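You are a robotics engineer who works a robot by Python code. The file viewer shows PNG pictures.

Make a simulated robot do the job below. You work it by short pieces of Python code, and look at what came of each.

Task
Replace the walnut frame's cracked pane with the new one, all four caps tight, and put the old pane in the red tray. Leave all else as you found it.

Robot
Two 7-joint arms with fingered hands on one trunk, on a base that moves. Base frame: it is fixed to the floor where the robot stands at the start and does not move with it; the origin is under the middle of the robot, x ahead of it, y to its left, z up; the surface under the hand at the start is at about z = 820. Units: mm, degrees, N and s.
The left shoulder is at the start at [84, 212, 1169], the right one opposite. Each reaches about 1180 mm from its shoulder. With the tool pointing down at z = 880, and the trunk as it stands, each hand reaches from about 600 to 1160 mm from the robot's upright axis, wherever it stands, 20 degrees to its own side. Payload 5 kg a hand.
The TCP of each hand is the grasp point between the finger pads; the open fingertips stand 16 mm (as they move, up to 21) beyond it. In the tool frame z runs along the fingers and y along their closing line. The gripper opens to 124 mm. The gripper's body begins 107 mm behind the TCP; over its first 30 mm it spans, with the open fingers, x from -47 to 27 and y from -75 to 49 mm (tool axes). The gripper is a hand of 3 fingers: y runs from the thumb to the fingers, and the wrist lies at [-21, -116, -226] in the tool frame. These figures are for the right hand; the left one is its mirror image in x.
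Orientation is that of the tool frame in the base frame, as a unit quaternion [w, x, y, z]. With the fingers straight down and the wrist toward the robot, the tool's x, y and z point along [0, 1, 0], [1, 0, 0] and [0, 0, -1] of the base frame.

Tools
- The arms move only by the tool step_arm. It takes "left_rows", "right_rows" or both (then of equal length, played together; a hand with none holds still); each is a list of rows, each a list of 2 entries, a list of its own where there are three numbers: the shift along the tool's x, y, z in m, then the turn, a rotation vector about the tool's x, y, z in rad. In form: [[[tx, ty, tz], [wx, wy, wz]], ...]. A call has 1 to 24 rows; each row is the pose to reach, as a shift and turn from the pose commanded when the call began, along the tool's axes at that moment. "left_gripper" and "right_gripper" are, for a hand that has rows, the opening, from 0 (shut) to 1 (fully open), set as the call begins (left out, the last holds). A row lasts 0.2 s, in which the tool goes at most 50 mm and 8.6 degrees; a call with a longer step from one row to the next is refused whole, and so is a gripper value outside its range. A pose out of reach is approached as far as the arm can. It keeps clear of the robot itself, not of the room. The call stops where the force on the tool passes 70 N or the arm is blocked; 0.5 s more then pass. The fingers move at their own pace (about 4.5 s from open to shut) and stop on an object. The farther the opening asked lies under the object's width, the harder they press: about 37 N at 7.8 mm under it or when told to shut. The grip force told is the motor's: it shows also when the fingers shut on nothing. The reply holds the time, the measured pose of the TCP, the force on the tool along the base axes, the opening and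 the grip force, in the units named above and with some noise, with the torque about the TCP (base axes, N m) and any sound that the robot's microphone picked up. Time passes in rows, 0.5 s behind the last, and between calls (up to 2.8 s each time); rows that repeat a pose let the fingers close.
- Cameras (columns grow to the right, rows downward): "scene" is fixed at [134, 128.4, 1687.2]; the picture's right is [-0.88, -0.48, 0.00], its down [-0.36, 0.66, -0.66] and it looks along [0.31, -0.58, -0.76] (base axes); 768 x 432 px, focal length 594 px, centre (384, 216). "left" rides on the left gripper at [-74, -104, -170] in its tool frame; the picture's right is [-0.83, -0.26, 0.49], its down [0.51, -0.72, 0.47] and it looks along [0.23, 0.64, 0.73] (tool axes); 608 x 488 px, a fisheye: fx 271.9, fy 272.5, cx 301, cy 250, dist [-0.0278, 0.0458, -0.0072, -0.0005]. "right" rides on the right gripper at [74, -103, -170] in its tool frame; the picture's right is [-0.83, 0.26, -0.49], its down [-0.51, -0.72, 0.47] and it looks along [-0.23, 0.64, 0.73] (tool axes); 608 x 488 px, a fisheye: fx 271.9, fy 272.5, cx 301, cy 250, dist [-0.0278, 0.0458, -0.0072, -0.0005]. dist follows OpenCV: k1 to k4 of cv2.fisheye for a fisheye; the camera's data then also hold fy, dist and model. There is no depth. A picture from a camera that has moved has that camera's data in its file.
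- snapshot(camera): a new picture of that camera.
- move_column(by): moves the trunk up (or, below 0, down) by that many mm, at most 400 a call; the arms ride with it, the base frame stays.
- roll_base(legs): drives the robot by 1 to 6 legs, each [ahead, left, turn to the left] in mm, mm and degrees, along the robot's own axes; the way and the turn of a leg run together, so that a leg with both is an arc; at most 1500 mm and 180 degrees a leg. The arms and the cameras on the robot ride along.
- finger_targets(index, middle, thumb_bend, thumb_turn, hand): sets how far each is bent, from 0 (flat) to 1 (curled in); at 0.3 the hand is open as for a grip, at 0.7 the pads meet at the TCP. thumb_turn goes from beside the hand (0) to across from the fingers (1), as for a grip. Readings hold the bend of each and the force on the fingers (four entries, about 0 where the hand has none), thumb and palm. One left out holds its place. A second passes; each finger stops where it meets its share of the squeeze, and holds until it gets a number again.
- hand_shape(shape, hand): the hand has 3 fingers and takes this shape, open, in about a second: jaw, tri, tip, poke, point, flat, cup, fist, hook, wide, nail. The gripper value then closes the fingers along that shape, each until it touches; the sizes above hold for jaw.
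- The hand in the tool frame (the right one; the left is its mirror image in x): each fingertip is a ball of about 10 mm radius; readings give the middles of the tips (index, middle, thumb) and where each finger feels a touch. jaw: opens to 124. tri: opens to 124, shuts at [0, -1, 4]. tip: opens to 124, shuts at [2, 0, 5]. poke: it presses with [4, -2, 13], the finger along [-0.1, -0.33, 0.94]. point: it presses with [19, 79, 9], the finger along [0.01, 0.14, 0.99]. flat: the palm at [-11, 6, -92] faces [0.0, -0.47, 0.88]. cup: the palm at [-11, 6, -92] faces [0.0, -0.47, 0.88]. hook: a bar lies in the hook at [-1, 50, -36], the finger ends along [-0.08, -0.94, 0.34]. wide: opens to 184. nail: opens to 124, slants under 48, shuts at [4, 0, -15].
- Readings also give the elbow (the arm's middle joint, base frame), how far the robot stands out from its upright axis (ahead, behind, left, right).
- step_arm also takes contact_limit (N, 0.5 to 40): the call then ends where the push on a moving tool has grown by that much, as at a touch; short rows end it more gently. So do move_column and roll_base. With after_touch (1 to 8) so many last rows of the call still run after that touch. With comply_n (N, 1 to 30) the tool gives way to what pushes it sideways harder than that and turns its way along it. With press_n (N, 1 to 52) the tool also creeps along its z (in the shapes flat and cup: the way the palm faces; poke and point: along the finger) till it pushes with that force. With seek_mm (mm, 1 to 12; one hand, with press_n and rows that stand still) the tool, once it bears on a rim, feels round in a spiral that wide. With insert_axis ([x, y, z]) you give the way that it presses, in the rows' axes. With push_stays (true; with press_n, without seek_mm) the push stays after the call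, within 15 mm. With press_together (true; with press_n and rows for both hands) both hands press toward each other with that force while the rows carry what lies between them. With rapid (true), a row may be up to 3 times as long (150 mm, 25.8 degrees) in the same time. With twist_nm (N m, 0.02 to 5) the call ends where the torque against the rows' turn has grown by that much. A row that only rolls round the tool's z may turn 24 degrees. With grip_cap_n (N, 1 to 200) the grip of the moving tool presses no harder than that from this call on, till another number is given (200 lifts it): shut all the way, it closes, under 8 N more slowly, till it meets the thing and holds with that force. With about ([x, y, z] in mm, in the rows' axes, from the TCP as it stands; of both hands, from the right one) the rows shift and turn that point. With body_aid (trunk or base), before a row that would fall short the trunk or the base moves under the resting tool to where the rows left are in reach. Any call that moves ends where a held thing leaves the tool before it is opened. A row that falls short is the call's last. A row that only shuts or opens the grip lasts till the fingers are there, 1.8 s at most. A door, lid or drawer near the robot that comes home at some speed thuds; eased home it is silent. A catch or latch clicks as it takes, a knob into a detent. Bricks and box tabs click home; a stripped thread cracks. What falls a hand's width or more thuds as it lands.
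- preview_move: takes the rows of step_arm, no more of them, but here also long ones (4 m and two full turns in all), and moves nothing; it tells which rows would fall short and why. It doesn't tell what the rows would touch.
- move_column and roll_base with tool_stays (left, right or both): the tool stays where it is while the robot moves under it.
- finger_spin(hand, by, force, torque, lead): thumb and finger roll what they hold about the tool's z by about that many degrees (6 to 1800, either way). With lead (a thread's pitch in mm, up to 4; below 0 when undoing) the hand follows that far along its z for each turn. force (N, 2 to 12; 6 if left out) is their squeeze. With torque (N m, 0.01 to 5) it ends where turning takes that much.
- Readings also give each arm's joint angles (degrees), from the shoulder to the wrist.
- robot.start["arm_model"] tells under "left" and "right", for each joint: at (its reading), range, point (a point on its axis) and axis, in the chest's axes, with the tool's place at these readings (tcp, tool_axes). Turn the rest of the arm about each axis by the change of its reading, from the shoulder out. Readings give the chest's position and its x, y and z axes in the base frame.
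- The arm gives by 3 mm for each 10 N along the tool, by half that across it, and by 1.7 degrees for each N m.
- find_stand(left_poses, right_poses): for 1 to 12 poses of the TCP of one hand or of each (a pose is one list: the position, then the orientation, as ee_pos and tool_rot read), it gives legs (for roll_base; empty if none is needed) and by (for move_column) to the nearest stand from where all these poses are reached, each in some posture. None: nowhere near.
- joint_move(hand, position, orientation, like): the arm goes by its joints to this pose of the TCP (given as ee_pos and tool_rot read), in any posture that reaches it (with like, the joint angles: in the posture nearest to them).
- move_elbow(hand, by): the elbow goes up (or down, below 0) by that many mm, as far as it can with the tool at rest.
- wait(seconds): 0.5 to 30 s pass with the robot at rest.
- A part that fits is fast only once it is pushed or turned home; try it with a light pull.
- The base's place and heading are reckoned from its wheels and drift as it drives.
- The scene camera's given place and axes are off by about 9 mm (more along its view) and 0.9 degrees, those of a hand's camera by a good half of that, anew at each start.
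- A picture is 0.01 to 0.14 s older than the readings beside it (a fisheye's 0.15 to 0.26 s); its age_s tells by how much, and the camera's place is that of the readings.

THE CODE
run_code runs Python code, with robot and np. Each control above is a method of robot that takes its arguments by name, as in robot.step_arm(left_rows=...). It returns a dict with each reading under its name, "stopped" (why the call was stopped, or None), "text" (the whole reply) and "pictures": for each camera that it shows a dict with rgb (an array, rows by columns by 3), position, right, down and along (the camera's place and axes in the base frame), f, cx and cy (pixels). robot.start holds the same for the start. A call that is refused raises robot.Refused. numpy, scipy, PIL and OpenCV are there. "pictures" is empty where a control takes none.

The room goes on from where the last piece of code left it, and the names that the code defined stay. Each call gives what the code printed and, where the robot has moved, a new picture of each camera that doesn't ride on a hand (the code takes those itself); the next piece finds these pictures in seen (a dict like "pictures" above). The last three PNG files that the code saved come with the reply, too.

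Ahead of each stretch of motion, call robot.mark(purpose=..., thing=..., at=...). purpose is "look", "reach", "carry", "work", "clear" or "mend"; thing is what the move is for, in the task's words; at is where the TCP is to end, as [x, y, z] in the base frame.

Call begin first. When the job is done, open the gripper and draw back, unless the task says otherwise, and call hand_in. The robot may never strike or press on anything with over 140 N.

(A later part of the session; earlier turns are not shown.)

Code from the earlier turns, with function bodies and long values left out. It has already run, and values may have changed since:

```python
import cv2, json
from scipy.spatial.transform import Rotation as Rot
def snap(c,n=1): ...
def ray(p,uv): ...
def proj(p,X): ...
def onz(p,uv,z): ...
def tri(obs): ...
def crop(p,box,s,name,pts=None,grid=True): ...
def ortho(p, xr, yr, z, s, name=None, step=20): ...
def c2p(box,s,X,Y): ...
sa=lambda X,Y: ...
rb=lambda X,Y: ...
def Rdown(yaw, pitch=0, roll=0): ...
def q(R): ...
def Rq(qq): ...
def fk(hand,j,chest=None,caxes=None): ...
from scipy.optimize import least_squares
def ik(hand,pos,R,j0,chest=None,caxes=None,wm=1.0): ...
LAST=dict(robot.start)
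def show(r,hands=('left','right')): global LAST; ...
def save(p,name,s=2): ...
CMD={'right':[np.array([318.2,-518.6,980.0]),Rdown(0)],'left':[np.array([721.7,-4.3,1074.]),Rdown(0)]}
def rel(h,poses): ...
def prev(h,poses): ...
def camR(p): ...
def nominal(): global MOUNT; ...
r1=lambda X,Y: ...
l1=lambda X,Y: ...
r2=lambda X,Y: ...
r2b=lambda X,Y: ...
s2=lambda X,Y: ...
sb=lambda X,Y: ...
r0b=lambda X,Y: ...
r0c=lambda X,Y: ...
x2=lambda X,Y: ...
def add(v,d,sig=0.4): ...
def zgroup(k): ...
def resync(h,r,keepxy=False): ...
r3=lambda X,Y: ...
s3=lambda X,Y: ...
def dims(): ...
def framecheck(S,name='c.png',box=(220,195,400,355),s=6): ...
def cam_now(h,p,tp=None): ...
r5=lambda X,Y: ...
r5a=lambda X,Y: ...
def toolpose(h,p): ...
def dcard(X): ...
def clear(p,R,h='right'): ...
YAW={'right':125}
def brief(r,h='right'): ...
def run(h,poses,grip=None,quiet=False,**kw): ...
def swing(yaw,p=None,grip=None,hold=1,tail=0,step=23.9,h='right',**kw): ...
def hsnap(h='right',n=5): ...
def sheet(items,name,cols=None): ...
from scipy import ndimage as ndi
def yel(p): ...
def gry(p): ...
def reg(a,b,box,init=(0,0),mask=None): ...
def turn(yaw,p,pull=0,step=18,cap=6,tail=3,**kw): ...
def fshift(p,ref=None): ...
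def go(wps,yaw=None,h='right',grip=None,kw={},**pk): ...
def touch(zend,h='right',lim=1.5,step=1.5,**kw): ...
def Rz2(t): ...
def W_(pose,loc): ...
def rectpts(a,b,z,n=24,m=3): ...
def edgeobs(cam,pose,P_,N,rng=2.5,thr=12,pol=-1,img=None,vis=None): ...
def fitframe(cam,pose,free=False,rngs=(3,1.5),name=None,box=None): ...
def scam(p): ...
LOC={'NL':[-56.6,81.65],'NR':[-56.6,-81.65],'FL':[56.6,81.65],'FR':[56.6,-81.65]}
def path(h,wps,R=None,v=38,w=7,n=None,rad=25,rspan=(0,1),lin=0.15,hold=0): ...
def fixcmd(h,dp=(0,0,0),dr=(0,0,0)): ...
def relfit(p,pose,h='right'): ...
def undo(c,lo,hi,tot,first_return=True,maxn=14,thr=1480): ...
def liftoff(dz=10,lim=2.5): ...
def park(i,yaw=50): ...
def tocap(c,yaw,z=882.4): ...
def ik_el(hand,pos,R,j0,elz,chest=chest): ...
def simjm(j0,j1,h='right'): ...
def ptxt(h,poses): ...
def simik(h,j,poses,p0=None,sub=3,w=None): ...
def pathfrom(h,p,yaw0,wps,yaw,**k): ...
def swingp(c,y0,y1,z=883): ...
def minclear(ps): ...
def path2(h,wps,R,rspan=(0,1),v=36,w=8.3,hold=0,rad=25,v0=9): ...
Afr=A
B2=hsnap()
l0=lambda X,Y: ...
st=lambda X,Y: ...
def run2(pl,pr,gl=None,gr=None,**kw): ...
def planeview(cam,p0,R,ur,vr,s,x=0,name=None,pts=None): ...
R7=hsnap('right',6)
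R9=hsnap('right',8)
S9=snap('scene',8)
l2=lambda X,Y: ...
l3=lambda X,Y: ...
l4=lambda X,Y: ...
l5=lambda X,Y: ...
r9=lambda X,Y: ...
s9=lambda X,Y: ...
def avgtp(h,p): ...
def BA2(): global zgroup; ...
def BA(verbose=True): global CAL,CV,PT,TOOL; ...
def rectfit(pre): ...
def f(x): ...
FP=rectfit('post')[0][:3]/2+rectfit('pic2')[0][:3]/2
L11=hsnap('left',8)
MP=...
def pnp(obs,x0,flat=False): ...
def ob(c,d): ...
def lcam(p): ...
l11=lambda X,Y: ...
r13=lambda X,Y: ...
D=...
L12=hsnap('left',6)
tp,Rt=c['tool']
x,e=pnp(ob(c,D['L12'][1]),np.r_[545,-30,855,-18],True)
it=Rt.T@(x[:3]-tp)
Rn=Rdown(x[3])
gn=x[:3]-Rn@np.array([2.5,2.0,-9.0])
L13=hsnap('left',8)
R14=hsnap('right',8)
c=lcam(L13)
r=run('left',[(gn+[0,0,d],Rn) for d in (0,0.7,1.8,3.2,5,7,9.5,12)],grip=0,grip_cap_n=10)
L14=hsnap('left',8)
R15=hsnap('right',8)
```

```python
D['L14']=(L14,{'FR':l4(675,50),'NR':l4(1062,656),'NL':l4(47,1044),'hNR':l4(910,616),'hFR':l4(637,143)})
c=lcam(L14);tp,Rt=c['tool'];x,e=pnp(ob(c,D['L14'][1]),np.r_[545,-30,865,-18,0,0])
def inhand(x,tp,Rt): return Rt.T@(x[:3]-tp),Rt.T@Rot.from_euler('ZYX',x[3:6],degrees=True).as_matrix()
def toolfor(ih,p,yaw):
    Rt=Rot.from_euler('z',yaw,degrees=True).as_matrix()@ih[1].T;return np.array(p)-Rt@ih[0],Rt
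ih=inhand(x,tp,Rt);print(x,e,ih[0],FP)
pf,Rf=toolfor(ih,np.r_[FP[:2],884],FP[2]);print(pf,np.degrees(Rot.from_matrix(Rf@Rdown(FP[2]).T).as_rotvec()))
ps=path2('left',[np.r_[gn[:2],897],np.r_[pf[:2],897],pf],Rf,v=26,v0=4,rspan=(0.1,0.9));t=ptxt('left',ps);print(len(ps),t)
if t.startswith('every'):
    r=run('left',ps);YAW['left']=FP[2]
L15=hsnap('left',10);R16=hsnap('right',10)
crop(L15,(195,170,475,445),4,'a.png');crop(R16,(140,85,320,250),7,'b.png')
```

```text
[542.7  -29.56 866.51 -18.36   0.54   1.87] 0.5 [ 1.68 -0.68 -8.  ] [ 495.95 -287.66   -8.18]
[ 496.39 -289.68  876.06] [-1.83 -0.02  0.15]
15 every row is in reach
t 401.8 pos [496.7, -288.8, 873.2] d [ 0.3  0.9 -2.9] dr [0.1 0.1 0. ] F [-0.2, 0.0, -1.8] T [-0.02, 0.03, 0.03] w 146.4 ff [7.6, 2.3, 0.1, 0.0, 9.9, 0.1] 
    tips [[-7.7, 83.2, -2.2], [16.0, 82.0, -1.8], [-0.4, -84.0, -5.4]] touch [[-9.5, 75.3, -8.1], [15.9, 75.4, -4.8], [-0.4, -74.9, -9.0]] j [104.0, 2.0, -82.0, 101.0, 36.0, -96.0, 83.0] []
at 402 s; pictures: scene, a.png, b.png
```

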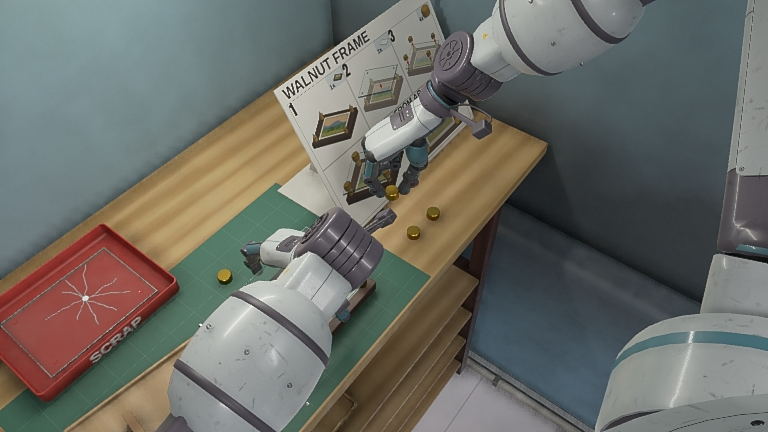

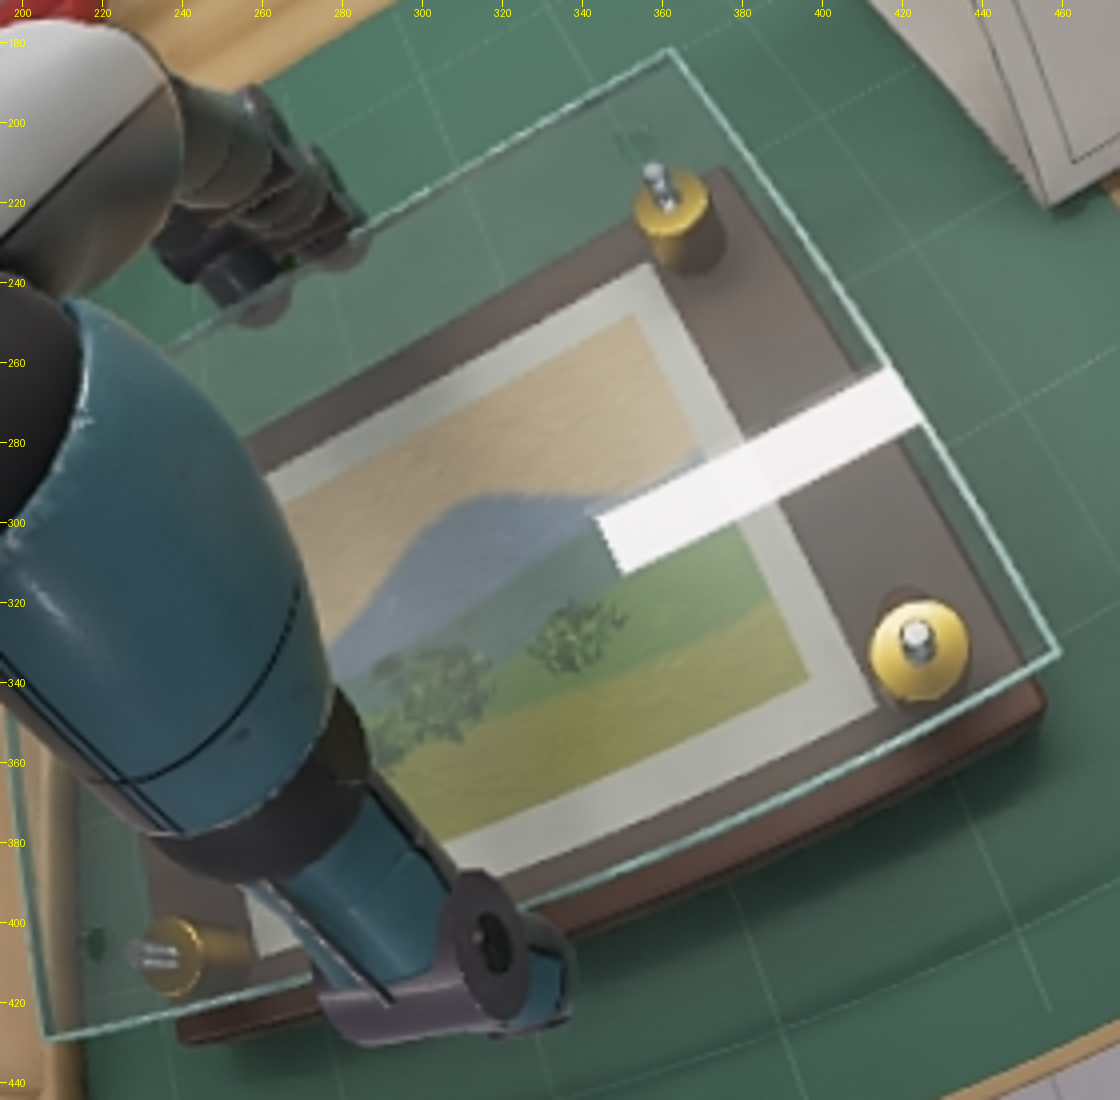

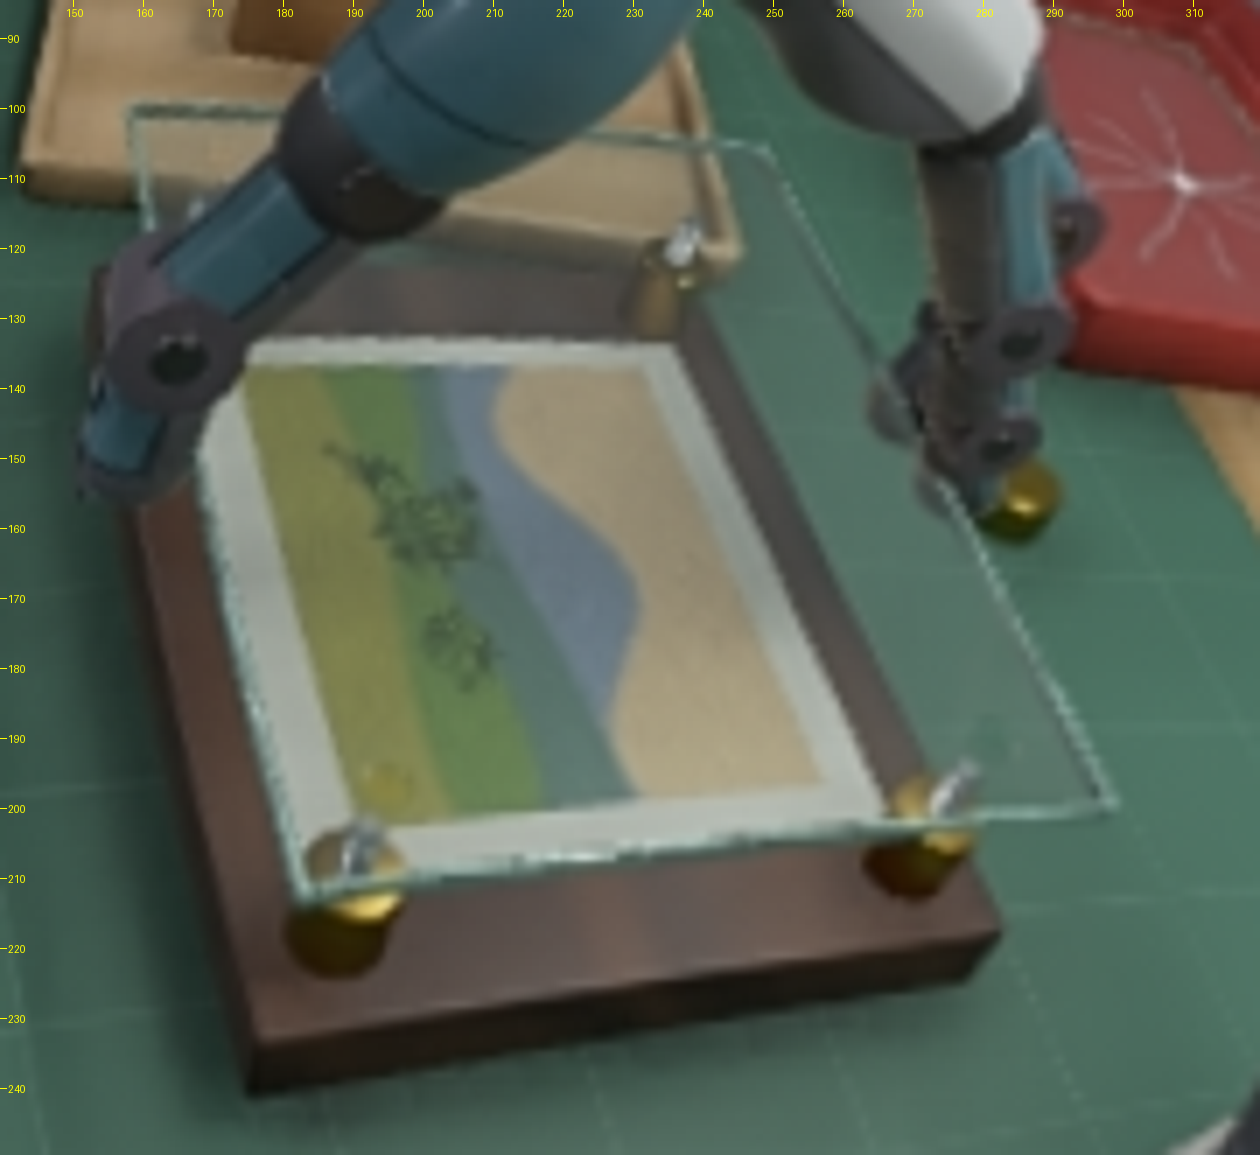

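```python
def FM(FP):
    M={}
    for k in LOC:
        s=np.sign(LOC[k])
        M['stud'+k]=W_(FP,[*(s*[57,82]),870.8]);M['post'+k]=W_(FP,[*(s*[57,82]),859.3]);M['pic'+k]=W_(FP,[*(s*[58.95,71.05]),842.4])
    return M
def resect(h,p,d,M,sig=(1.2,0.2)):
    tp,Rt=avgtp(h,p)
    def mk(e): return cam_now(h,p,(tp+e[:3],Rot.from_rotvec(np.radians(e[3:])).as_matrix()@Rt))
    def f(e):
        c=mk(e);return np.r_[np.concatenate([(proj(c,M[k])-uv)/0.4 for k,uv in d.items()]),e[:3]/sig[0],e[3:]/sig[1]]
    s=least_squares(f,np.zeros(6));print('resect',s.x,np.abs(s.fun[:-6]).max()*0.4);return mk(s.x)
M=FM(FP);r16=lambda X,Y:c2p((140,85),7,X,Y)
cl=resect('left',L15,{'studFR':l4(653,173),'postFR':l4(672,203),'studNR':l4(916,633),'postNR':l4(920,650),'studNL':l4(138,954),'postNL':l4(174,956),'picFR':l4(648,262),'picNR':l4(877,707),'picNL':l4(259,957)},M)
cr=resect('right',R9,{'picNL':r9(176,237),'picFL':r9(675,239),'picFR':r9(888,716),'postNR':r9(355,769),'postFR':r9(937,707),'studNR':r9(368,724),'studFR':r9(965,669),'studNL':r9(205,99),'studFL':r9(692,122)},M)
ol=ob(cl,{'FR':l4(668,48),'NR':l4(1059,651),'NL':l4(47,1039),'hFR':l4(633,140),'hNL':l4(96,943)})
orr=ob(cr,{'FR':r16(1115,802),'NR':r16(304,893),'NL':r16(129,105),'FL':r16(768,147),'hNR':r16(389,784),'hFR':r16(988,741)})
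for o in (ol,orr,ol+orr):
    x,e=pnp(o,np.r_[FP[:2],882,FP[2],0,0]);R=Rot.from_euler('ZYX',x[3:6],degrees=True).as_matrix()
    print(x,e,[np.round(x[:3]+R@np.r_[np.sign(LOC[k])*[57,82],-4]-M['stud'+k],1).tolist() for k in LOC])
print(cl['tool'][0],CMD['left'][0])
```

```text
resect [ 0.2  -0.12  1.07  0.04 -0.01 -0.11] 0.4475099161932121
resect [-0.34 -0.36  0.39  0.02 -0.03 -0.02] 0.48765015896674413
[ 497.47 -287.55  883.83   -8.17   -0.57    0.59] 0.62 [[1.6, 0.1, 9.3], [1.6, 0.1, 7.6], [1.5, 0.2, 10.4], [1.6, 0.2, 8.8]]
[ 498.06 -286.86  882.47   -8.3    -0.38    0.49] 0.75 [[2.3, 0.9, 8.0], [2.0, 1.0, 6.6], [2.3, 0.7, 8.8], [1.9, 0.7, 7.3]]
[ 497.49 -287.51  883.54   -8.23   -0.3     0.4 ] 1.11 [[1.6, 0.2, 9.0], [1.5, 0.2, 7.9], [1.6, 0.1, 9.6], [1.5, 0.1, 8.5]]
[ 496.79 -289.67  875.74] [ 496.39 -289.68  876.06]
at 402 s; pictures: none, as the robot has not moved
```

```python
def correct(h,x,p,yaw):
    R=Rot.from_euler('ZYX',x[3:6],degrees=True).as_matrix();dR=Rot.from_euler('z',yaw,degrees=True).as_matrix()@R.T
    return np.array(p)+dR@(CMD[h][0]-x[:3]),dR@CMD[h][1]
pf,Rf=correct('left',x,np.r_[FP[:2],863.6],FP[2]);print(pf)
ps=[(pf+[0,0,d],Rf) for d in (17.5,15.5,14,12.8,11.8,10.8,9.8,8.5,7,5.5,4,2.8,1.8,0.8,0,-0.8,-1.6)]
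r=run('left',ps,contact_limit=1.6)
if r['stopped']: CMD['left'][0][2]=r['left_ee_pos'][2]-0.3
L16=hsnap('left',10);R17=hsnap('right',10)
crop(L16,(195,170,475,445),4,'a.png');sheet([(R17,(140,100,310,250),4,None),(R7,(140,100,310,250),4,None)],'b.png')
```

```text
[ 494.81 -289.87  856.13]
t 405.4 pos [493.5, -289.7, 855.3] d [-1.3  0.2  0.8] dr [ 0.2  0.  -0.1] F [-0.2, -0.3, -0.2] T [-0.02, -0.09, 0.01] w 146.0 ff [6.8, 2.3, 0.0, 0.1, 9.2, 0.1] 
    tips [[-10.0, 83.9, -3.0], [16.0, 82.0, -1.8], [-0.4, -84.0, -5.4]] touch [[-9.7, 75.4, -7.8], [15.8, 75.0, -5.1], [-0.3, -75.7, -8.3]] j [102.0, 2.0, -82.0, 101.0, 35.0, -95.0, 83.0] ["stopped in row 16 (left hand): the force on the tool changed by as much as was asked; the commanded pose now lies on the row's line, as far along as the tool got"]
at 405 s; pictures: scene, a.png, b.png
```

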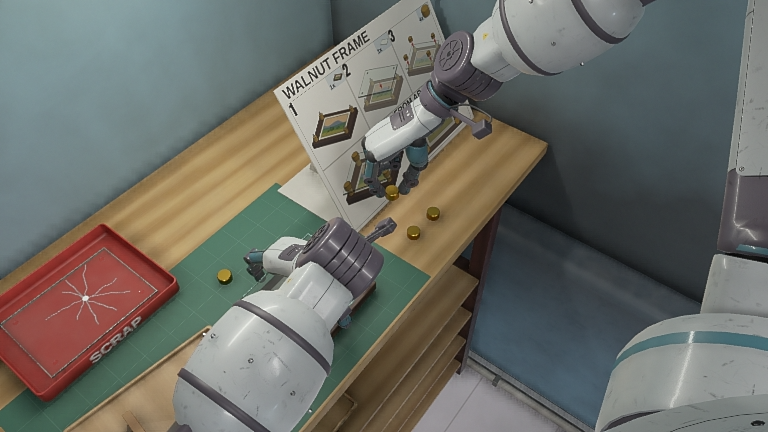

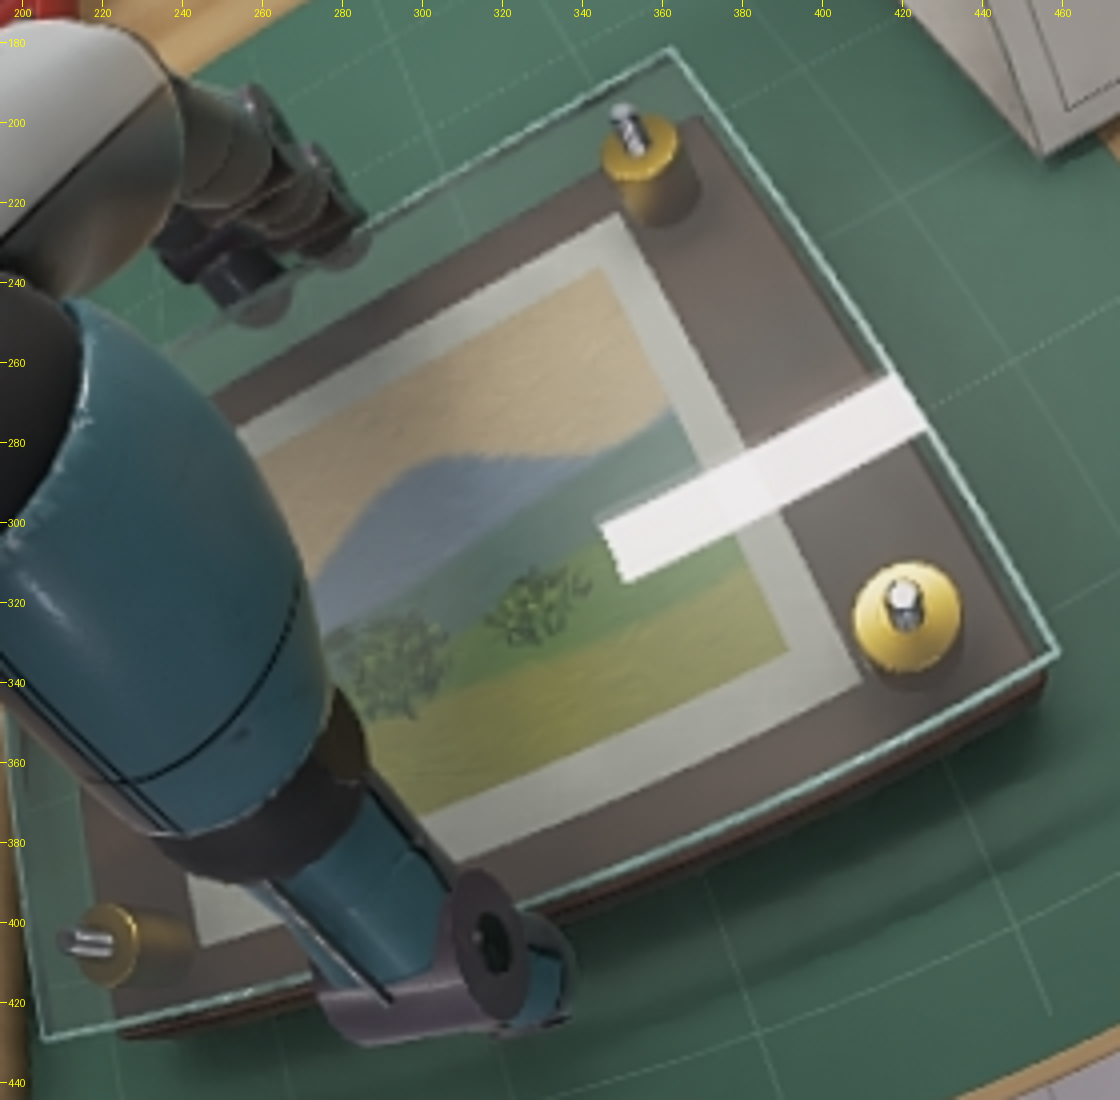

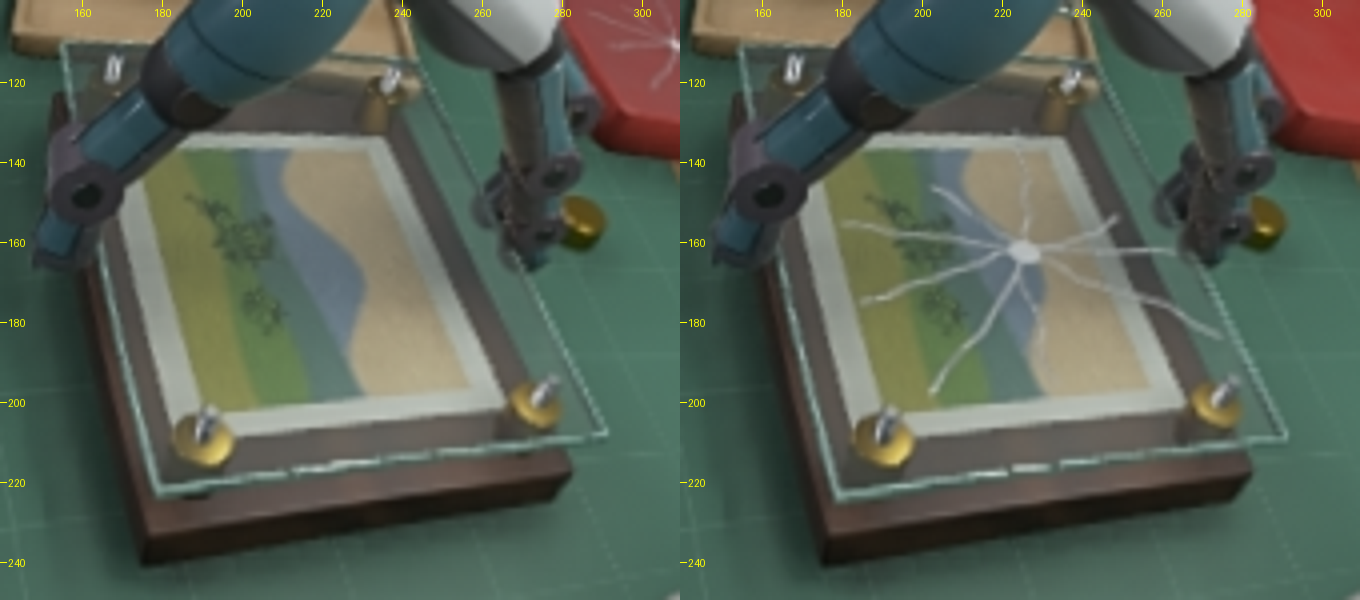

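```python
LOC={'NL':[-57,82],'NR':[-57,-82],'FL':[57,82],'FR':[57,-82]};PICD=[58.95,71.05];ZPIC=842.4
fS=fitframe(scam(S9),FP)[0];dS=FP-fS;print('scene offset',dS)
def toolcam(p,h='right'): return cam_now(h,p,(np.zeros(3),np.eye(3)))
from scipy.spatial import ConvexHull
def capsil(x,n=72):
    a=np.linspace(0,2*np.pi,n,endpoint=False);R=Rot.from_rotvec(np.radians([x[3],x[4],0])).as_matrix()
    rings=[np.c_[r*np.cos(a),r*np.sin(a),np.full(n,z)] for r,z in((11,0),(12,1),(12,13))]
    return np.vstack(rings)@R.T+x[:3]
def fitcap(p,x0,yprior=None,name=None):
    c=toolcam(p);x=np.r_[x0,0,0].astype(float);img=ndi.gaussian_filter(yel(p),0.5)
    for rng in (3.5,2,1.5):
        X=capsil(x);uv=proj(c,X);hv=ConvexHull(uv).vertices;cen=uv[hv].mean(0);I=[];U=[];N=[]
        for k,i in enumerate(hv):
            t=uv[hv[(k+1)%len(hv)]]-uv[hv[k-1]];n=np.array([t[1],-t[0]]);n/=np.linalg.norm(n);n*=np.sign(n@(uv[i]-cen))
            s=np.arange(-rng,rng+.01,.05);f=lambda o:ndi.map_coordinates(img,[uv[i,1]+(s+o)*n[1],uv[i,0]+(s+o)*n[0]],order=1)
            d=f(-.8)-f(.8);m=d.argmax()
            if d[m]>0.1 and 0<m<len(s)-1 and n[1]<0.45: I.append(i);U.append(uv[i]+s[m]*n);N.append(n)
        U=np.array(U);N=np.array(N)
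        def g(v): return np.r_[(((proj(c,capsil(v)[I])-U)*N).sum(1)+v[5])/0.5,v[3:5]/1.5,v[5]/0.5,(v[:3]-x0)/[3,3 if yprior is None else yprior,1.5]]
        so=least_squares(g,np.r_[x,0],loss='soft_l1');x=so.x[:5]
    return x,len(I),np.r_[proj(c,capsil(x))[ConvexHull(proj(c,capsil(x))).vertices][::2]]
def capinhand(p):
    t=p['rd']['right_touch'];f=p['rd']['right_fingertips']
    y=((t[0][1]+t[2][1])/2+(f[0][1]+f[2][1])/2+0.6)/2
    return fitcap(p,np.array([0.7,y,3.5]),0.4)
x1,n1,pt1=capinhand(B2);x2_,n2,pt2=capinhand(R17);print(x1,n1,x2_,n2)
sheet([(B2,(265,275,325,330),9,pt1),(R17,(265,275,325,330),9,pt2)],'a.png')
robot.mark(purpose='clear',thing='new pane',at=[690,0,1050])
p0,Rl=CMD['left'];p0=p0.copy()
r=run('left',[(p0,Rl)]*2+[(p0+[0,0,d],Rl) for d in (4,12,24)],grip=166/184)
cFR=W_(FP,LOC['FR']);pr_=np.r_[cFR,894]-Rdown(74)@np.r_[x2_[:2],0]
if max(r['left_finger forces'])<1:
    robot.mark(purpose='carry',thing='far right cap',at=[float(pr_[0]),float(pr_[1]),884])
    pl=path2('left',[np.r_[p0[:2]+[10,15],930],[690,0,1050]],Rdown(-8),v=44,v0=14)
    pr=path2('right',[np.r_[pr_[:2],925],pr_],Rdown(74),v=28,hold=4)
    r=run2(pl,pr)
    if r: YAW['right']=74;YAW['left']=-8
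A=hsnap('right',8);SA=snap('scene',8)
print('scene',fitframe(scam(SA),FP)[0]+dS,FP)
```

```text
scene offset [ 0.39 -0.75  0.07]
[ 1.11  2.73  2.37 -1.32 -0.79] 48 [ 1.31  2.76  2.2  -0.34 -1.76] 48
t 407.9 pos [494.2, -291.0, 880.0] d [-0.6 -1.1  1. ] dr [ 0.3 -0.  -0.1] F [0.1, 0.7, 0.7] T [-0.04, 0.0, 0.01] w 165.9 ff [0.0, 0.1, 0.2, 0.0, 0.0, 0.0] 
    tips [[-8.7, 91.5, -11.1], [14.9, 91.8, -9.0], [-0.1, -93.4, -11.4]] touch None j [103.0, 2.0, -80.0, 101.0, 36.0, -97.0, 83.0] []
every row is in reach
t 410.9 pos [689.4, 0.1, 1052.5] d [-0.6  0.1  2.5] dr [0.4 0.1 0.2] F [1.1, 0.7, 0.6] T [0.01, 0.01, 0.04] w 165.9 ff [0.0, 0.0, 0.0, 0.0, 0.0, 0.0] 
    tips [[-8.7, 91.5, -11.1], [14.9, 91.8, -9.0], [-0.1, -93.4, -11.4]] touch None j [113.0, 27.0, -65.0, 96.0, 53.0, -90.0, 52.0] []
t 410.9 pos [540.4, -380.0, 893.8] d [-0.8 -0.  -0.2] dr [-0.1  0.1  0.3] F [-0.3, -0.1, -0.9] T [-0.02, 0.0, 0.0] w 21.3 ff [5.1, 0.1, 0.0, 0.0, 5.1, 0.0] 
    tips [[2.3, 22.1, 5.4], [-12.0, -2.1, -71.5], [0.4, -18.5, 2.7]] touch [[2.4, 14.8, 4.7], None, [-0.2, -8.9, 2.6]] j [-9.0, 135.0, 5.0, 99.0, 0.0, 41.0, 79.0] []
scene [ 496.11 -287.94   -8.11] [ 495.95 -287.66   -8.18]
at 411 s; pictures: scene, a.png
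```

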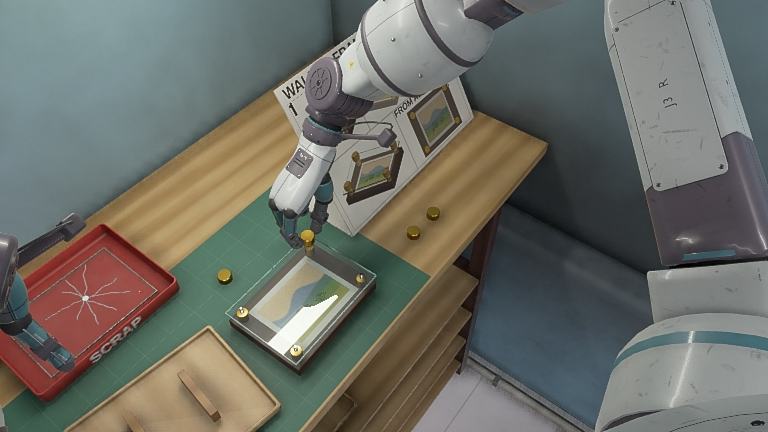

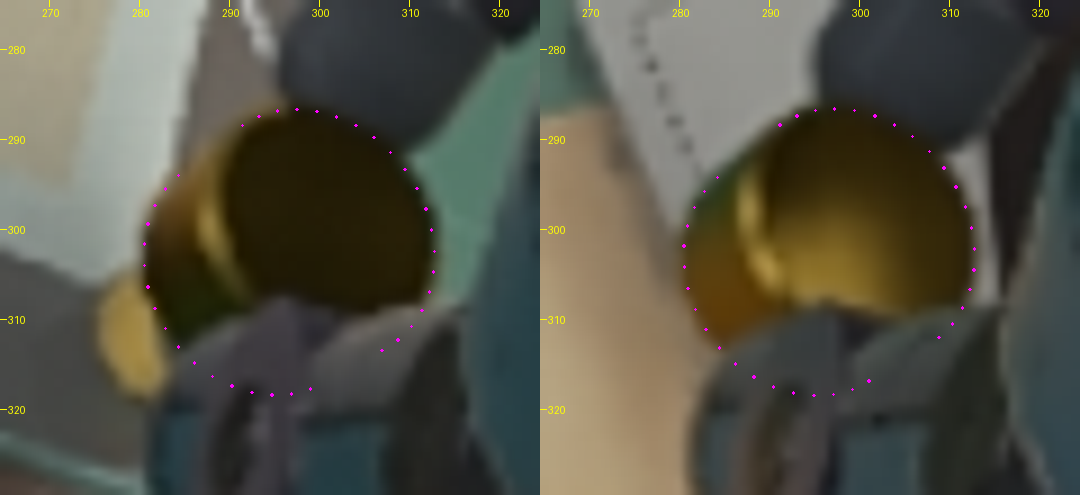

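```python
HANDMASK=np.ones((488,608),np.uint8)
cv2.fillPoly(HANDMASK,[np.array([[272,292],[292,272],[318,222],[358,166],[400,166],[608,210],[608,460],[500,405],[430,360],[345,378],[272,352]])],0)
def frameinview(p,pose):
    tp,Rt=avgtp('right',p);pose=np.array(pose,float);dz=0
    for rng in (3.5,1.5):
        cam=cam_now('right',p,(tp+[0,0,dz],Rt));P_,N=rectpts(*PICD,ZPIC,n=40);o=edgeobs(cam,pose,P_,N,rng,vis=HANDMASK)
        I=[x[0] for x in o];U=np.array([x[1] for x in o]);NN=np.array([x[2] for x in o])
        def f(x):
            cam=cam_now('right',p,(tp+[0,0,x[3]],Rt));return np.r_[((proj(cam,W_(x[:3],P_[I]))-U)*NN).sum(1),x[3]*0.6]
        s=least_squares(lambda x:np.r_[np.tanh(f(x)[:-1]/1.0)*1.0,f(x)[-1]],np.r_[pose,dz]);pose=s.x[:3];dz=s.x[3]
    return pose,tp+[0,0,dz],Rt,(int((np.abs(s.fun)<0.4).sum()),len(o),round(dz,2))
def capoffset(p,k,name='a.png'):
    pose,tp,Rt,info=frameinview(p,FP);x,n,pts=capinhand(p)
    bot=tp+Rt@(x[:3]+Rot.from_rotvec(np.radians([x[3],x[4],0])).apply([0,0,13.]));stud=W_(pose,LOC[k]+[870.8])
    print('frame',pose,info,'cap in hand',x,n,'bottom-stud',bot-stud,'tool-cmd',tp-CMD['right'][0])
    c=cam_now('right',p,(tp,Rt));a=np.linspace(0,2*np.pi,24)
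    ring=proj(c,W_(pose,np.c_[LOC[k][0]+9*np.cos(a),LOC[k][1]+9*np.sin(a),np.full(24,859.3)]))
    sheet([(p,(255,270,325,335),9,np.r_[pts,ring])],name)
    return bot-stud,x
off,xc=capoffset(A,'FR')
def seton(off,xc):
    p0,R=CMD['right'];p1=p0-np.r_[off[:2],0];zs=p0[2]-off[2]
    ps=[(np.r_[p1[:2],z],R) for z in [p0[2]-1.5]+list(np.arange(p0[2]-3,zs-6,-1.0))]
    r=run('right',ps,contact_limit=1.6)
    if r['stopped']: CMD['right'][0][2]=r['right_ee_pos'][2]-0.3
    print('depth under stud top',zs-r['right_ee_pos'][2])
    return r
if np.linalg.norm(off[:2])<2.5:
    r=seton(off,xc);B=hsnap('right',8);off2,xc=capoffset(B,'FR','b.png')
```

```text
frame [ 495.17 -288.69   -8.19] (144, 145, np.float64(-0.07)) cap in hand [ 1.07  2.8   2.47 -1.27 -0.58] 48 bottom-stud [0.11 1.3  7.29] tool-cmd [-1.08  0.06 -0.44]
t 413.5 pos [540.3, -381.4, 884.1] d [-0.8 -0.1  3.1] dr [0.  0.1 0.1] F [0.7, -0.1, -0.5] T [0.01, 0.0, 0.01] w 21.2 ff [5.1, 0.0, 0.0, 0.0, 5.0, 0.0] 
    tips [[2.3, 22.1, 5.4], [-12.0, -2.1, -71.5], [0.4, -18.5, 2.7]] touch [[1.7, 14.8, 5.1], None, [0.9, -10.9, 3.1]] j [-10.0, 135.0, 6.0, 98.0, 0.0, 40.0, 78.0] ["stopped in row 11 (right hand): the force on the tool changed by as much as was asked; the commanded pose now lies on the row's line, as far along as the tool got"]
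depth under stud top 2.611388196424741
frame [ 494.97 -288.79   -8.33] (143, 143, np.float64(-0.81)) cap in hand [ 1.26  2.33  1.97 -1.76 -0.16] 48 bottom-stud [ 0.19  0.14 -2.68] tool-cmd [-0.95  0.24 -0.72]
at 413 s; pictures: scene, a.png, b.png
```

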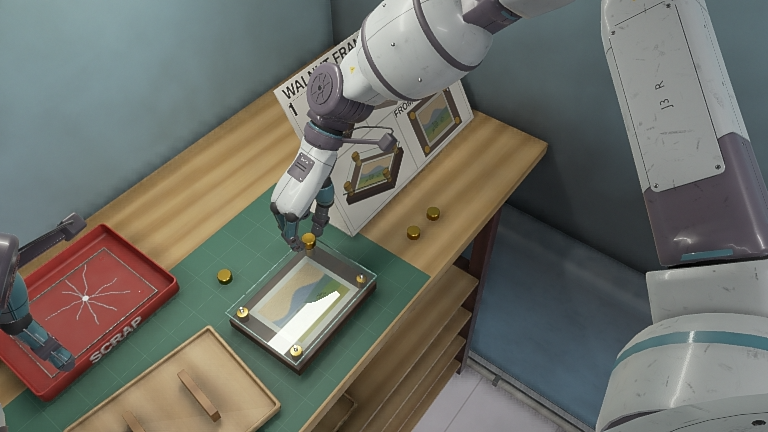

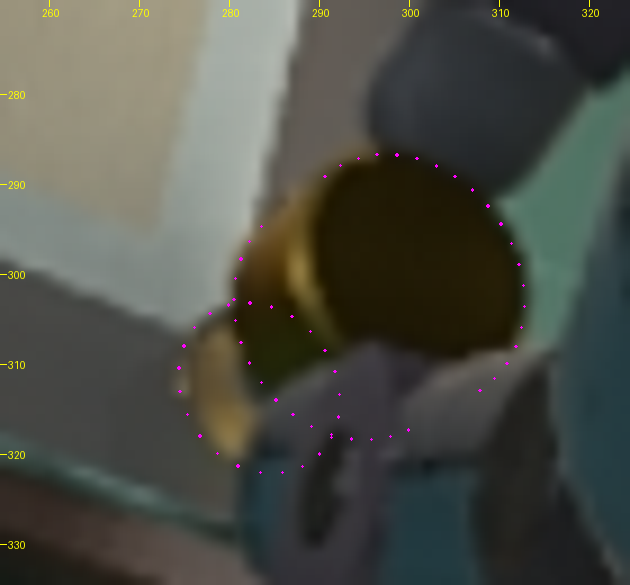

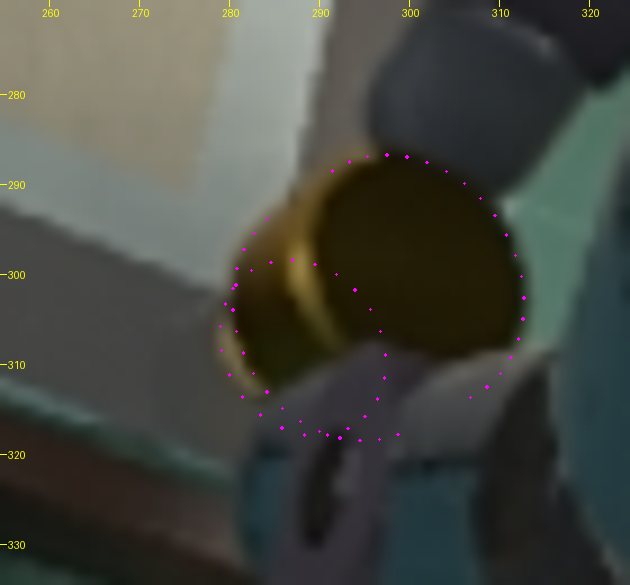

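```python
def firstturn(yaw,xc,dz=-1.2,step=14):
    p0,R=CMD['right'];y0=YAW['right'];ax_=p0+R@np.r_[xc[:2],0];n=int(np.ceil(abs(yaw-y0)/step));ps=[]
    for i in range(1,n+1):
        Ri=Rot.from_euler('z',(yaw-y0)*i/n,degrees=True).as_matrix()@R
        ps.append((ax_-Ri@np.r_[xc[:2],0]+[0,0,dz*(0.65*min(1,i/2)+0.35*i/n)],Ri))
    r=run('right',ps);YAW['right']=yaw;return r,ax_[:2]
def doup(c,lo,hi,tot,n,step=20):
    for i in range(n):
        z=883.6-1.4*min(tot,1300)/1300
        r=swing(hi,np.r_[c,z],grip=33/124,quiet=True)
        if r['stopped'] or max(r['right_finger forces'])>3: brief(r);print('halt');break
        r=turn(lo,np.r_[c,z-(hi-lo)/360],tail=0,cap=6,step=step,quiet=True)
        tot+=hi-lo;d=np.array(r['right_ee_pos'])-CMD['right'][0]
        print(tot,r['t'],'d',np.round(d,1),'F',r['right_contact_force'],'Tz',r['right_torque'][2],'w',r['right_gripper_width'],r.get('right_touch'),np.round(r['right_joint angles']).tolist())
        if r['stopped'] or r['right_gripper_width']<12 or np.linalg.norm(r['right_contact_force'])>7 or np.linalg.norm(d)>5: print('halt');break
    return tot
robot.mark(purpose='work',thing='far right cap',at=[float(cFR[0]),float(cFR[1]),882])
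print(ptxt('right',[(np.r_[cFR,883],Rdown(y)) for y in (15,-45,15,74,15,-45)]))
r,cc=firstturn(-45,xc);print(cc,cFR);tot=119
B=hsnap('right',6);capoffset(B,'FR','a.png')
tot=doup(cc,-45,74,tot,2,step=15)
B=hsnap('right',6);capoffset(B,'FR','b.png')
SB=snap('scene',6);print(fitframe(scam(SB),FP)[0]+dS)
```

```text
every row is in reach
t 415.7 pos [538.5, -377.1, 883.2] d [0.5 0.8 0.6] dr [ 0.1  0.  -0.1] F [0.1, -2.3, 0.7] T [-0.04, -0.02, 0.0] w 21.1 ff [5.6, 0.1, 0.1, 0.0, 4.8, 0.0] 
    tips [[1.6, 21.3, 5.3], [-12.0, -2.1, -71.5], [-0.6, -19.0, 2.9]] touch [[0.6, 13.7, 4.8], None, [-0.4, -10.3, 2.9]] j [-11.0, 134.0, 20.0, 122.0, 61.0, -61.0, 121.0] []
[ 540.53 -378.66] [ 540.71 -376.93]
frame [ 496.77 -286.95   -9.06] (148, 147, np.float64(0.07)) cap in hand [ 1.27  1.75  3.21 -0.54 -2.01] 48 bottom-stud [-0.21 -0.67 -4.14] tool-cmd [0.03 1.03 0.26]
238 421.9 d [-1.1  0.4 -0.9] F [-2.4, 0.1, -0.3] Tz 0.03 w 20.8 [[2.0, 12.6, 6.0], None, [-0.2, -13.5, 3.6]] [-12.0, 133.0, 20.0, 121.0, 61.0, -61.0, 120.0]
357 428.3 d [-0.6  0.2  0.7] F [-2.1, 0.0, 0.2] Tz 0.04 w 20.2 [[2.2, 12.4, 5.3], None, [0.2, -12.2, 3.6]] [-12.0, 133.0, 20.0, 121.0, 61.0, -61.0, 120.0]
frame [ 495.14 -289.67   -8.32] (144, 143, np.float64(-0.37)) cap in hand [ 0.04  0.13  3.35  1.38 -2.47] 47 bottom-stud [-0.21 -0.1  -4.08] tool-cmd [-0.52 -0.26  0.03]
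[ 496.28 -288.67   -8.4 ]
at 428 s; pictures: scene, a.png, b.png
```

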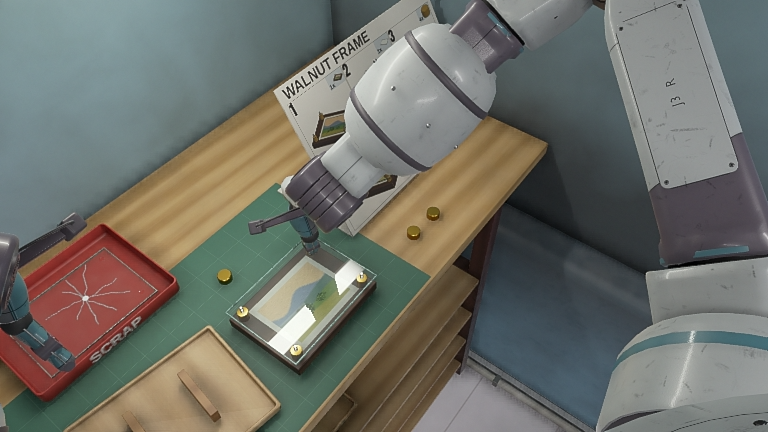

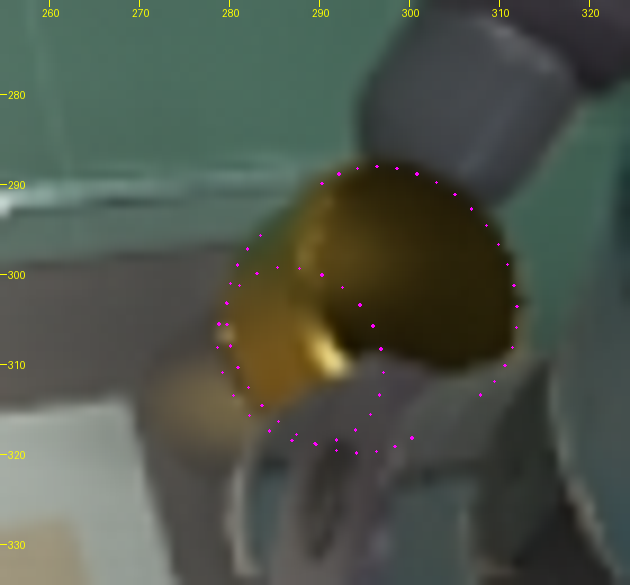

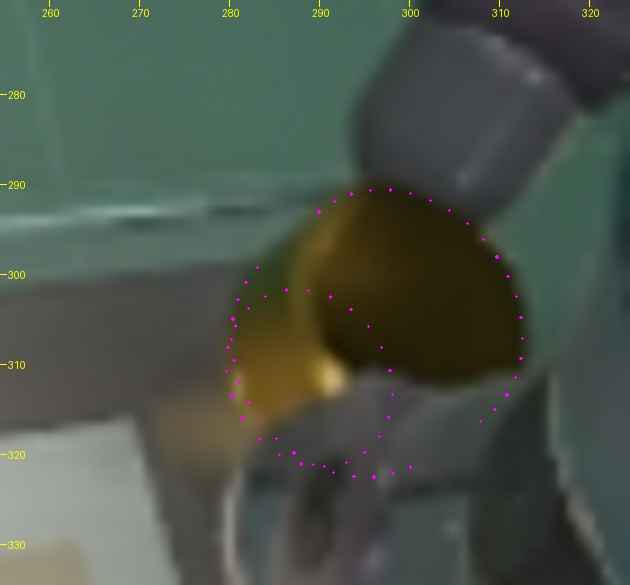

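```python
def capgap(p,k,pose0=None,ret=False):
    pose,tp,Rt,info=frameinview(p,FP if pose0 is None else pose0);c=cam_now('right',p,(tp,Rt));img=ndi.gaussian_filter(yel(p),0.5)
    xy=W_(pose,LOC[k]);base=capsil(np.zeros(5))*[1,1,-1];g=2.0;b=0
    for rng in (3,1.5):
        uv=proj(c,base+np.r_[xy,876.6+g]);hv=ConvexHull(uv).vertices;cen=uv[hv].mean(0);I=[];U=[];N=[]
        for kk,i in enumerate(hv):
            t=uv[hv[(kk+1)%len(hv)]]-uv[hv[kk-1]];n=np.array([t[1],-t[0]]);n/=np.linalg.norm(n);n*=np.sign(n@(uv[i]-cen))
            s=np.arange(-rng,rng+.01,.05);f=lambda o:ndi.map_coordinates(img,[uv[i,1]+(s+o)*n[1],uv[i,0]+(s+o)*n[0]],order=1)
            d=f(-.8)-f(.8);m=d.argmax()
            if d[m]>0.1 and 0<m<len(s)-1 and n[1]<0.45: I.append(i);U.append(uv[i]+s[m]*n);N.append(n)
        U=np.array(U);N=np.array(N)
        so=least_squares(lambda v:(((proj(c,base[I]+np.r_[xy,876.6+v[0]])-U)*N).sum(1)+v[1])/0.4,[g,b],loss='soft_l1');g,b=so.x
    return (round(g,2),xy) if ret else round(g,2)
print('ref tight (before undoing)',capgap(Afr,'FR',[497.55,-295.18,-9.48]),'now',capgap(B,'FR'))
def upd():
    global FP
    SB=snap('scene',6);f=fitframe(scam(SB),FP-dS)
    if f[1]>=25: FP=f[0]+dS
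    return f[1]
for k in range(2):
    upd();cc=W_(FP,LOC['FR']);t0=tot
    tot=doup(cc,-45,74,tot,3,step=15)
    B=hsnap('right',6);print('gap',capgap(B,'FR'),cc)
    if tot-t0<357: break
```

```text
ref tight (before undoing) -0.0 now 3.3
476 434.1 d [-0.1  0.2  0.9] F [0.1, -1.8, 0.5] Tz 0.0 w 19.8 [[2.0, 12.9, 5.7], None, [0.5, -12.8, 2.7]] [-12.0, 133.0, 21.0, 121.0, 61.0, -62.0, 120.0]
595 440.6 d [ 0.1 -1.1  1.3] F [1.4, -1.8, 0.9] Tz 0.04 w 16.8 [[1.6, 11.9, 5.8], None, [0.1, -13.2, 3.7]] [-12.0, 133.0, 20.0, 121.0, 61.0, -61.0, 121.0]
714 448.0 d [ 0. -1.  1.] F [-0.9, 1.0, 0.1] Tz 0.02 w 21.3 [[2.4, 11.3, 4.3], None, [-0.2, -11.8, 3.0]] [-12.0, 133.0, 20.0, 121.0, 61.0, -61.0, 120.0]
gap 2.03 [ 540.66 -378.11]
833 454.6 d [-0.4 -2.3  0.1] F [-1.1, -1.8, -0.2] Tz 0.02 w 22.4 [[2.3, 11.0, 5.0], None, [0.4, -13.3, 2.3]] [-12.0, 133.0, 21.0, 121.0, 60.0, -62.0, 121.0]
952 461.0 d [ 1.4 -0.4 -1.6] F [0.9, -2.7, 0.3] Tz -0.02 w 20.6 [[2.3, 11.1, 5.4], None, [0.0, -13.3, 2.5]] [-12.0, 133.0, 21.0, 121.0, 61.0, -62.0, 120.0]
1071 467.3 d [ 0.3 -0.3 -1.2] F [-0.1, -3.0, -0.5] Tz 0.06 w 19.4 [[1.8, 10.9, 5.5], None, [-0.2, -14.6, 2.5]] [-12.0, 133.0, 20.0, 121.0, 61.0, -61.0, 121.0]
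gap 1.24 [ 541.98 -378.07]
at 467 s; pictures: scene
```

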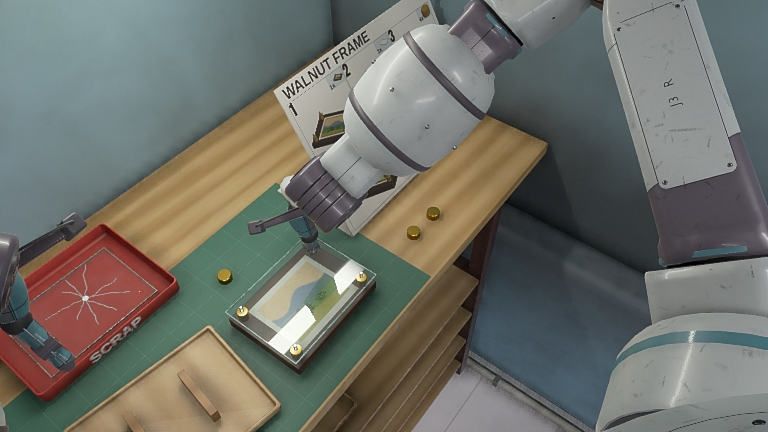

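```python
upd();cc=W_(FP,LOC['FR'])
tot=doup(cc,-45,74,tot,3,step=15)
B=hsnap('right',6);print('gap',capgap(B,'FR'),cc)
def tighten(c,lo,hi,tw=0.2,cap=18,step=7,z=881.9):
    r=swing(hi,np.r_[c,z],grip=33/124,quiet=True)
    if r['stopped']: return r
    r=run('right',[tuple(CMD['right'])]*2,0,grip_cap_n=cap)
    p0=CMD['right'][0].copy();n=min(24,int(np.ceil((hi-lo)/step)))
    r=run('right',[(p0,Rdown(hi+(lo-hi)*i/n)) for i in range(1,n+1)],twist_nm=tw);YAW['right']=lo
    if r['stopped']:
        R=Rq(r['right_tool_rot']);y=np.degrees(np.arctan2(R[1,1],R[0,1]));y=(y-lo+90)%360+lo-90;YAW['right']=y;CMD['right'][1]=Rdown(y);print('stopped at yaw',y,'after',hi-y)
    return r
upd();cc=W_(FP,LOC['FR']);print(FP)
r=tighten(cc,-45,74)
B=hsnap('right',6);upd();print('gap',capgap(B,'FR'),FP);sheet([(B,(240,255,340,345),6,None)],'a.png')
```

```text
1190 473.5 d [-0.3  0.2  1. ] F [-0.3, -2.8, -0.3] Tz 0.05 w 19.8 [[2.0, 11.3, 4.9], None, [0.1, -14.0, 2.7]] [-12.0, 133.0, 21.0, 121.0, 61.0, -61.0, 120.0]
1309 479.8 d [-0.  -1.4 -0.3] F [-1.4, -1.7, 0.0] Tz 0.01 w 20.1 [[2.1, 10.8, 4.7], None, [0.1, -13.1, 2.9]] [-12.0, 133.0, 20.0, 121.0, 61.0, -61.0, 120.0]
1428 485.7 d [-1.  -1.8 -0.7] F [-1.8, -1.3, 0.2] Tz 0.03 w 16.6 [[2.4, 10.9, 5.7], None, [-0.1, -13.2, 4.6]] [-12.0, 133.0, 20.0, 121.0, 61.0, -61.0, 121.0]
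gap 0.61 [ 541.95 -378.49]
[ 497.54 -289.31   -8.2 ]
t 491.1 pos [541.3, -379.1, 882.3] d [-1.  -0.5  0.4] dr [0.1 0.2 0. ] F [0.36, 0.22, -0.26] T [-0.01, -0.02, 0.01] w 19.2 ff [15.3, 0.0, 0.1, 0.0, 15.9, 0.0] 
    tips [[1.2, 19.0, 4.6], [-13.4, -3.1, -71.7], [-1.0, -20.7, 2.7]] touch [[1.9, 11.2, 5.4], None, [-1.2, -12.5, 3.7]] j [-11.0, 147.0, -6.0, 98.0, 25.0, 43.0, 60.0] []
t 494.8 pos [541.6, -378.7, 882.3] d [-0.7 -0.1  0.4] dr [0.2 0.2 0.3] F [0.6, 0.2, -0.5] T [-0.02, -0.01, 0.05] w 19.2 ff [16.0, 0.0, 0.1, 0.0, 15.4, 0.1] 
    tips [[1.2, 19.0, 4.6], [-13.4, -3.1, -71.7], [-1.0, -20.7, 2.7]] touch [[2.5, 11.5, 5.3], None, [-0.5, -12.5, 4.6]] j [-12.0, 134.0, 20.0, 121.0, 61.0, -61.0, 120.0] []
gap -0.43 [ 498.21 -288.92   -8.22]
at 495 s; pictures: scene, a.png
```

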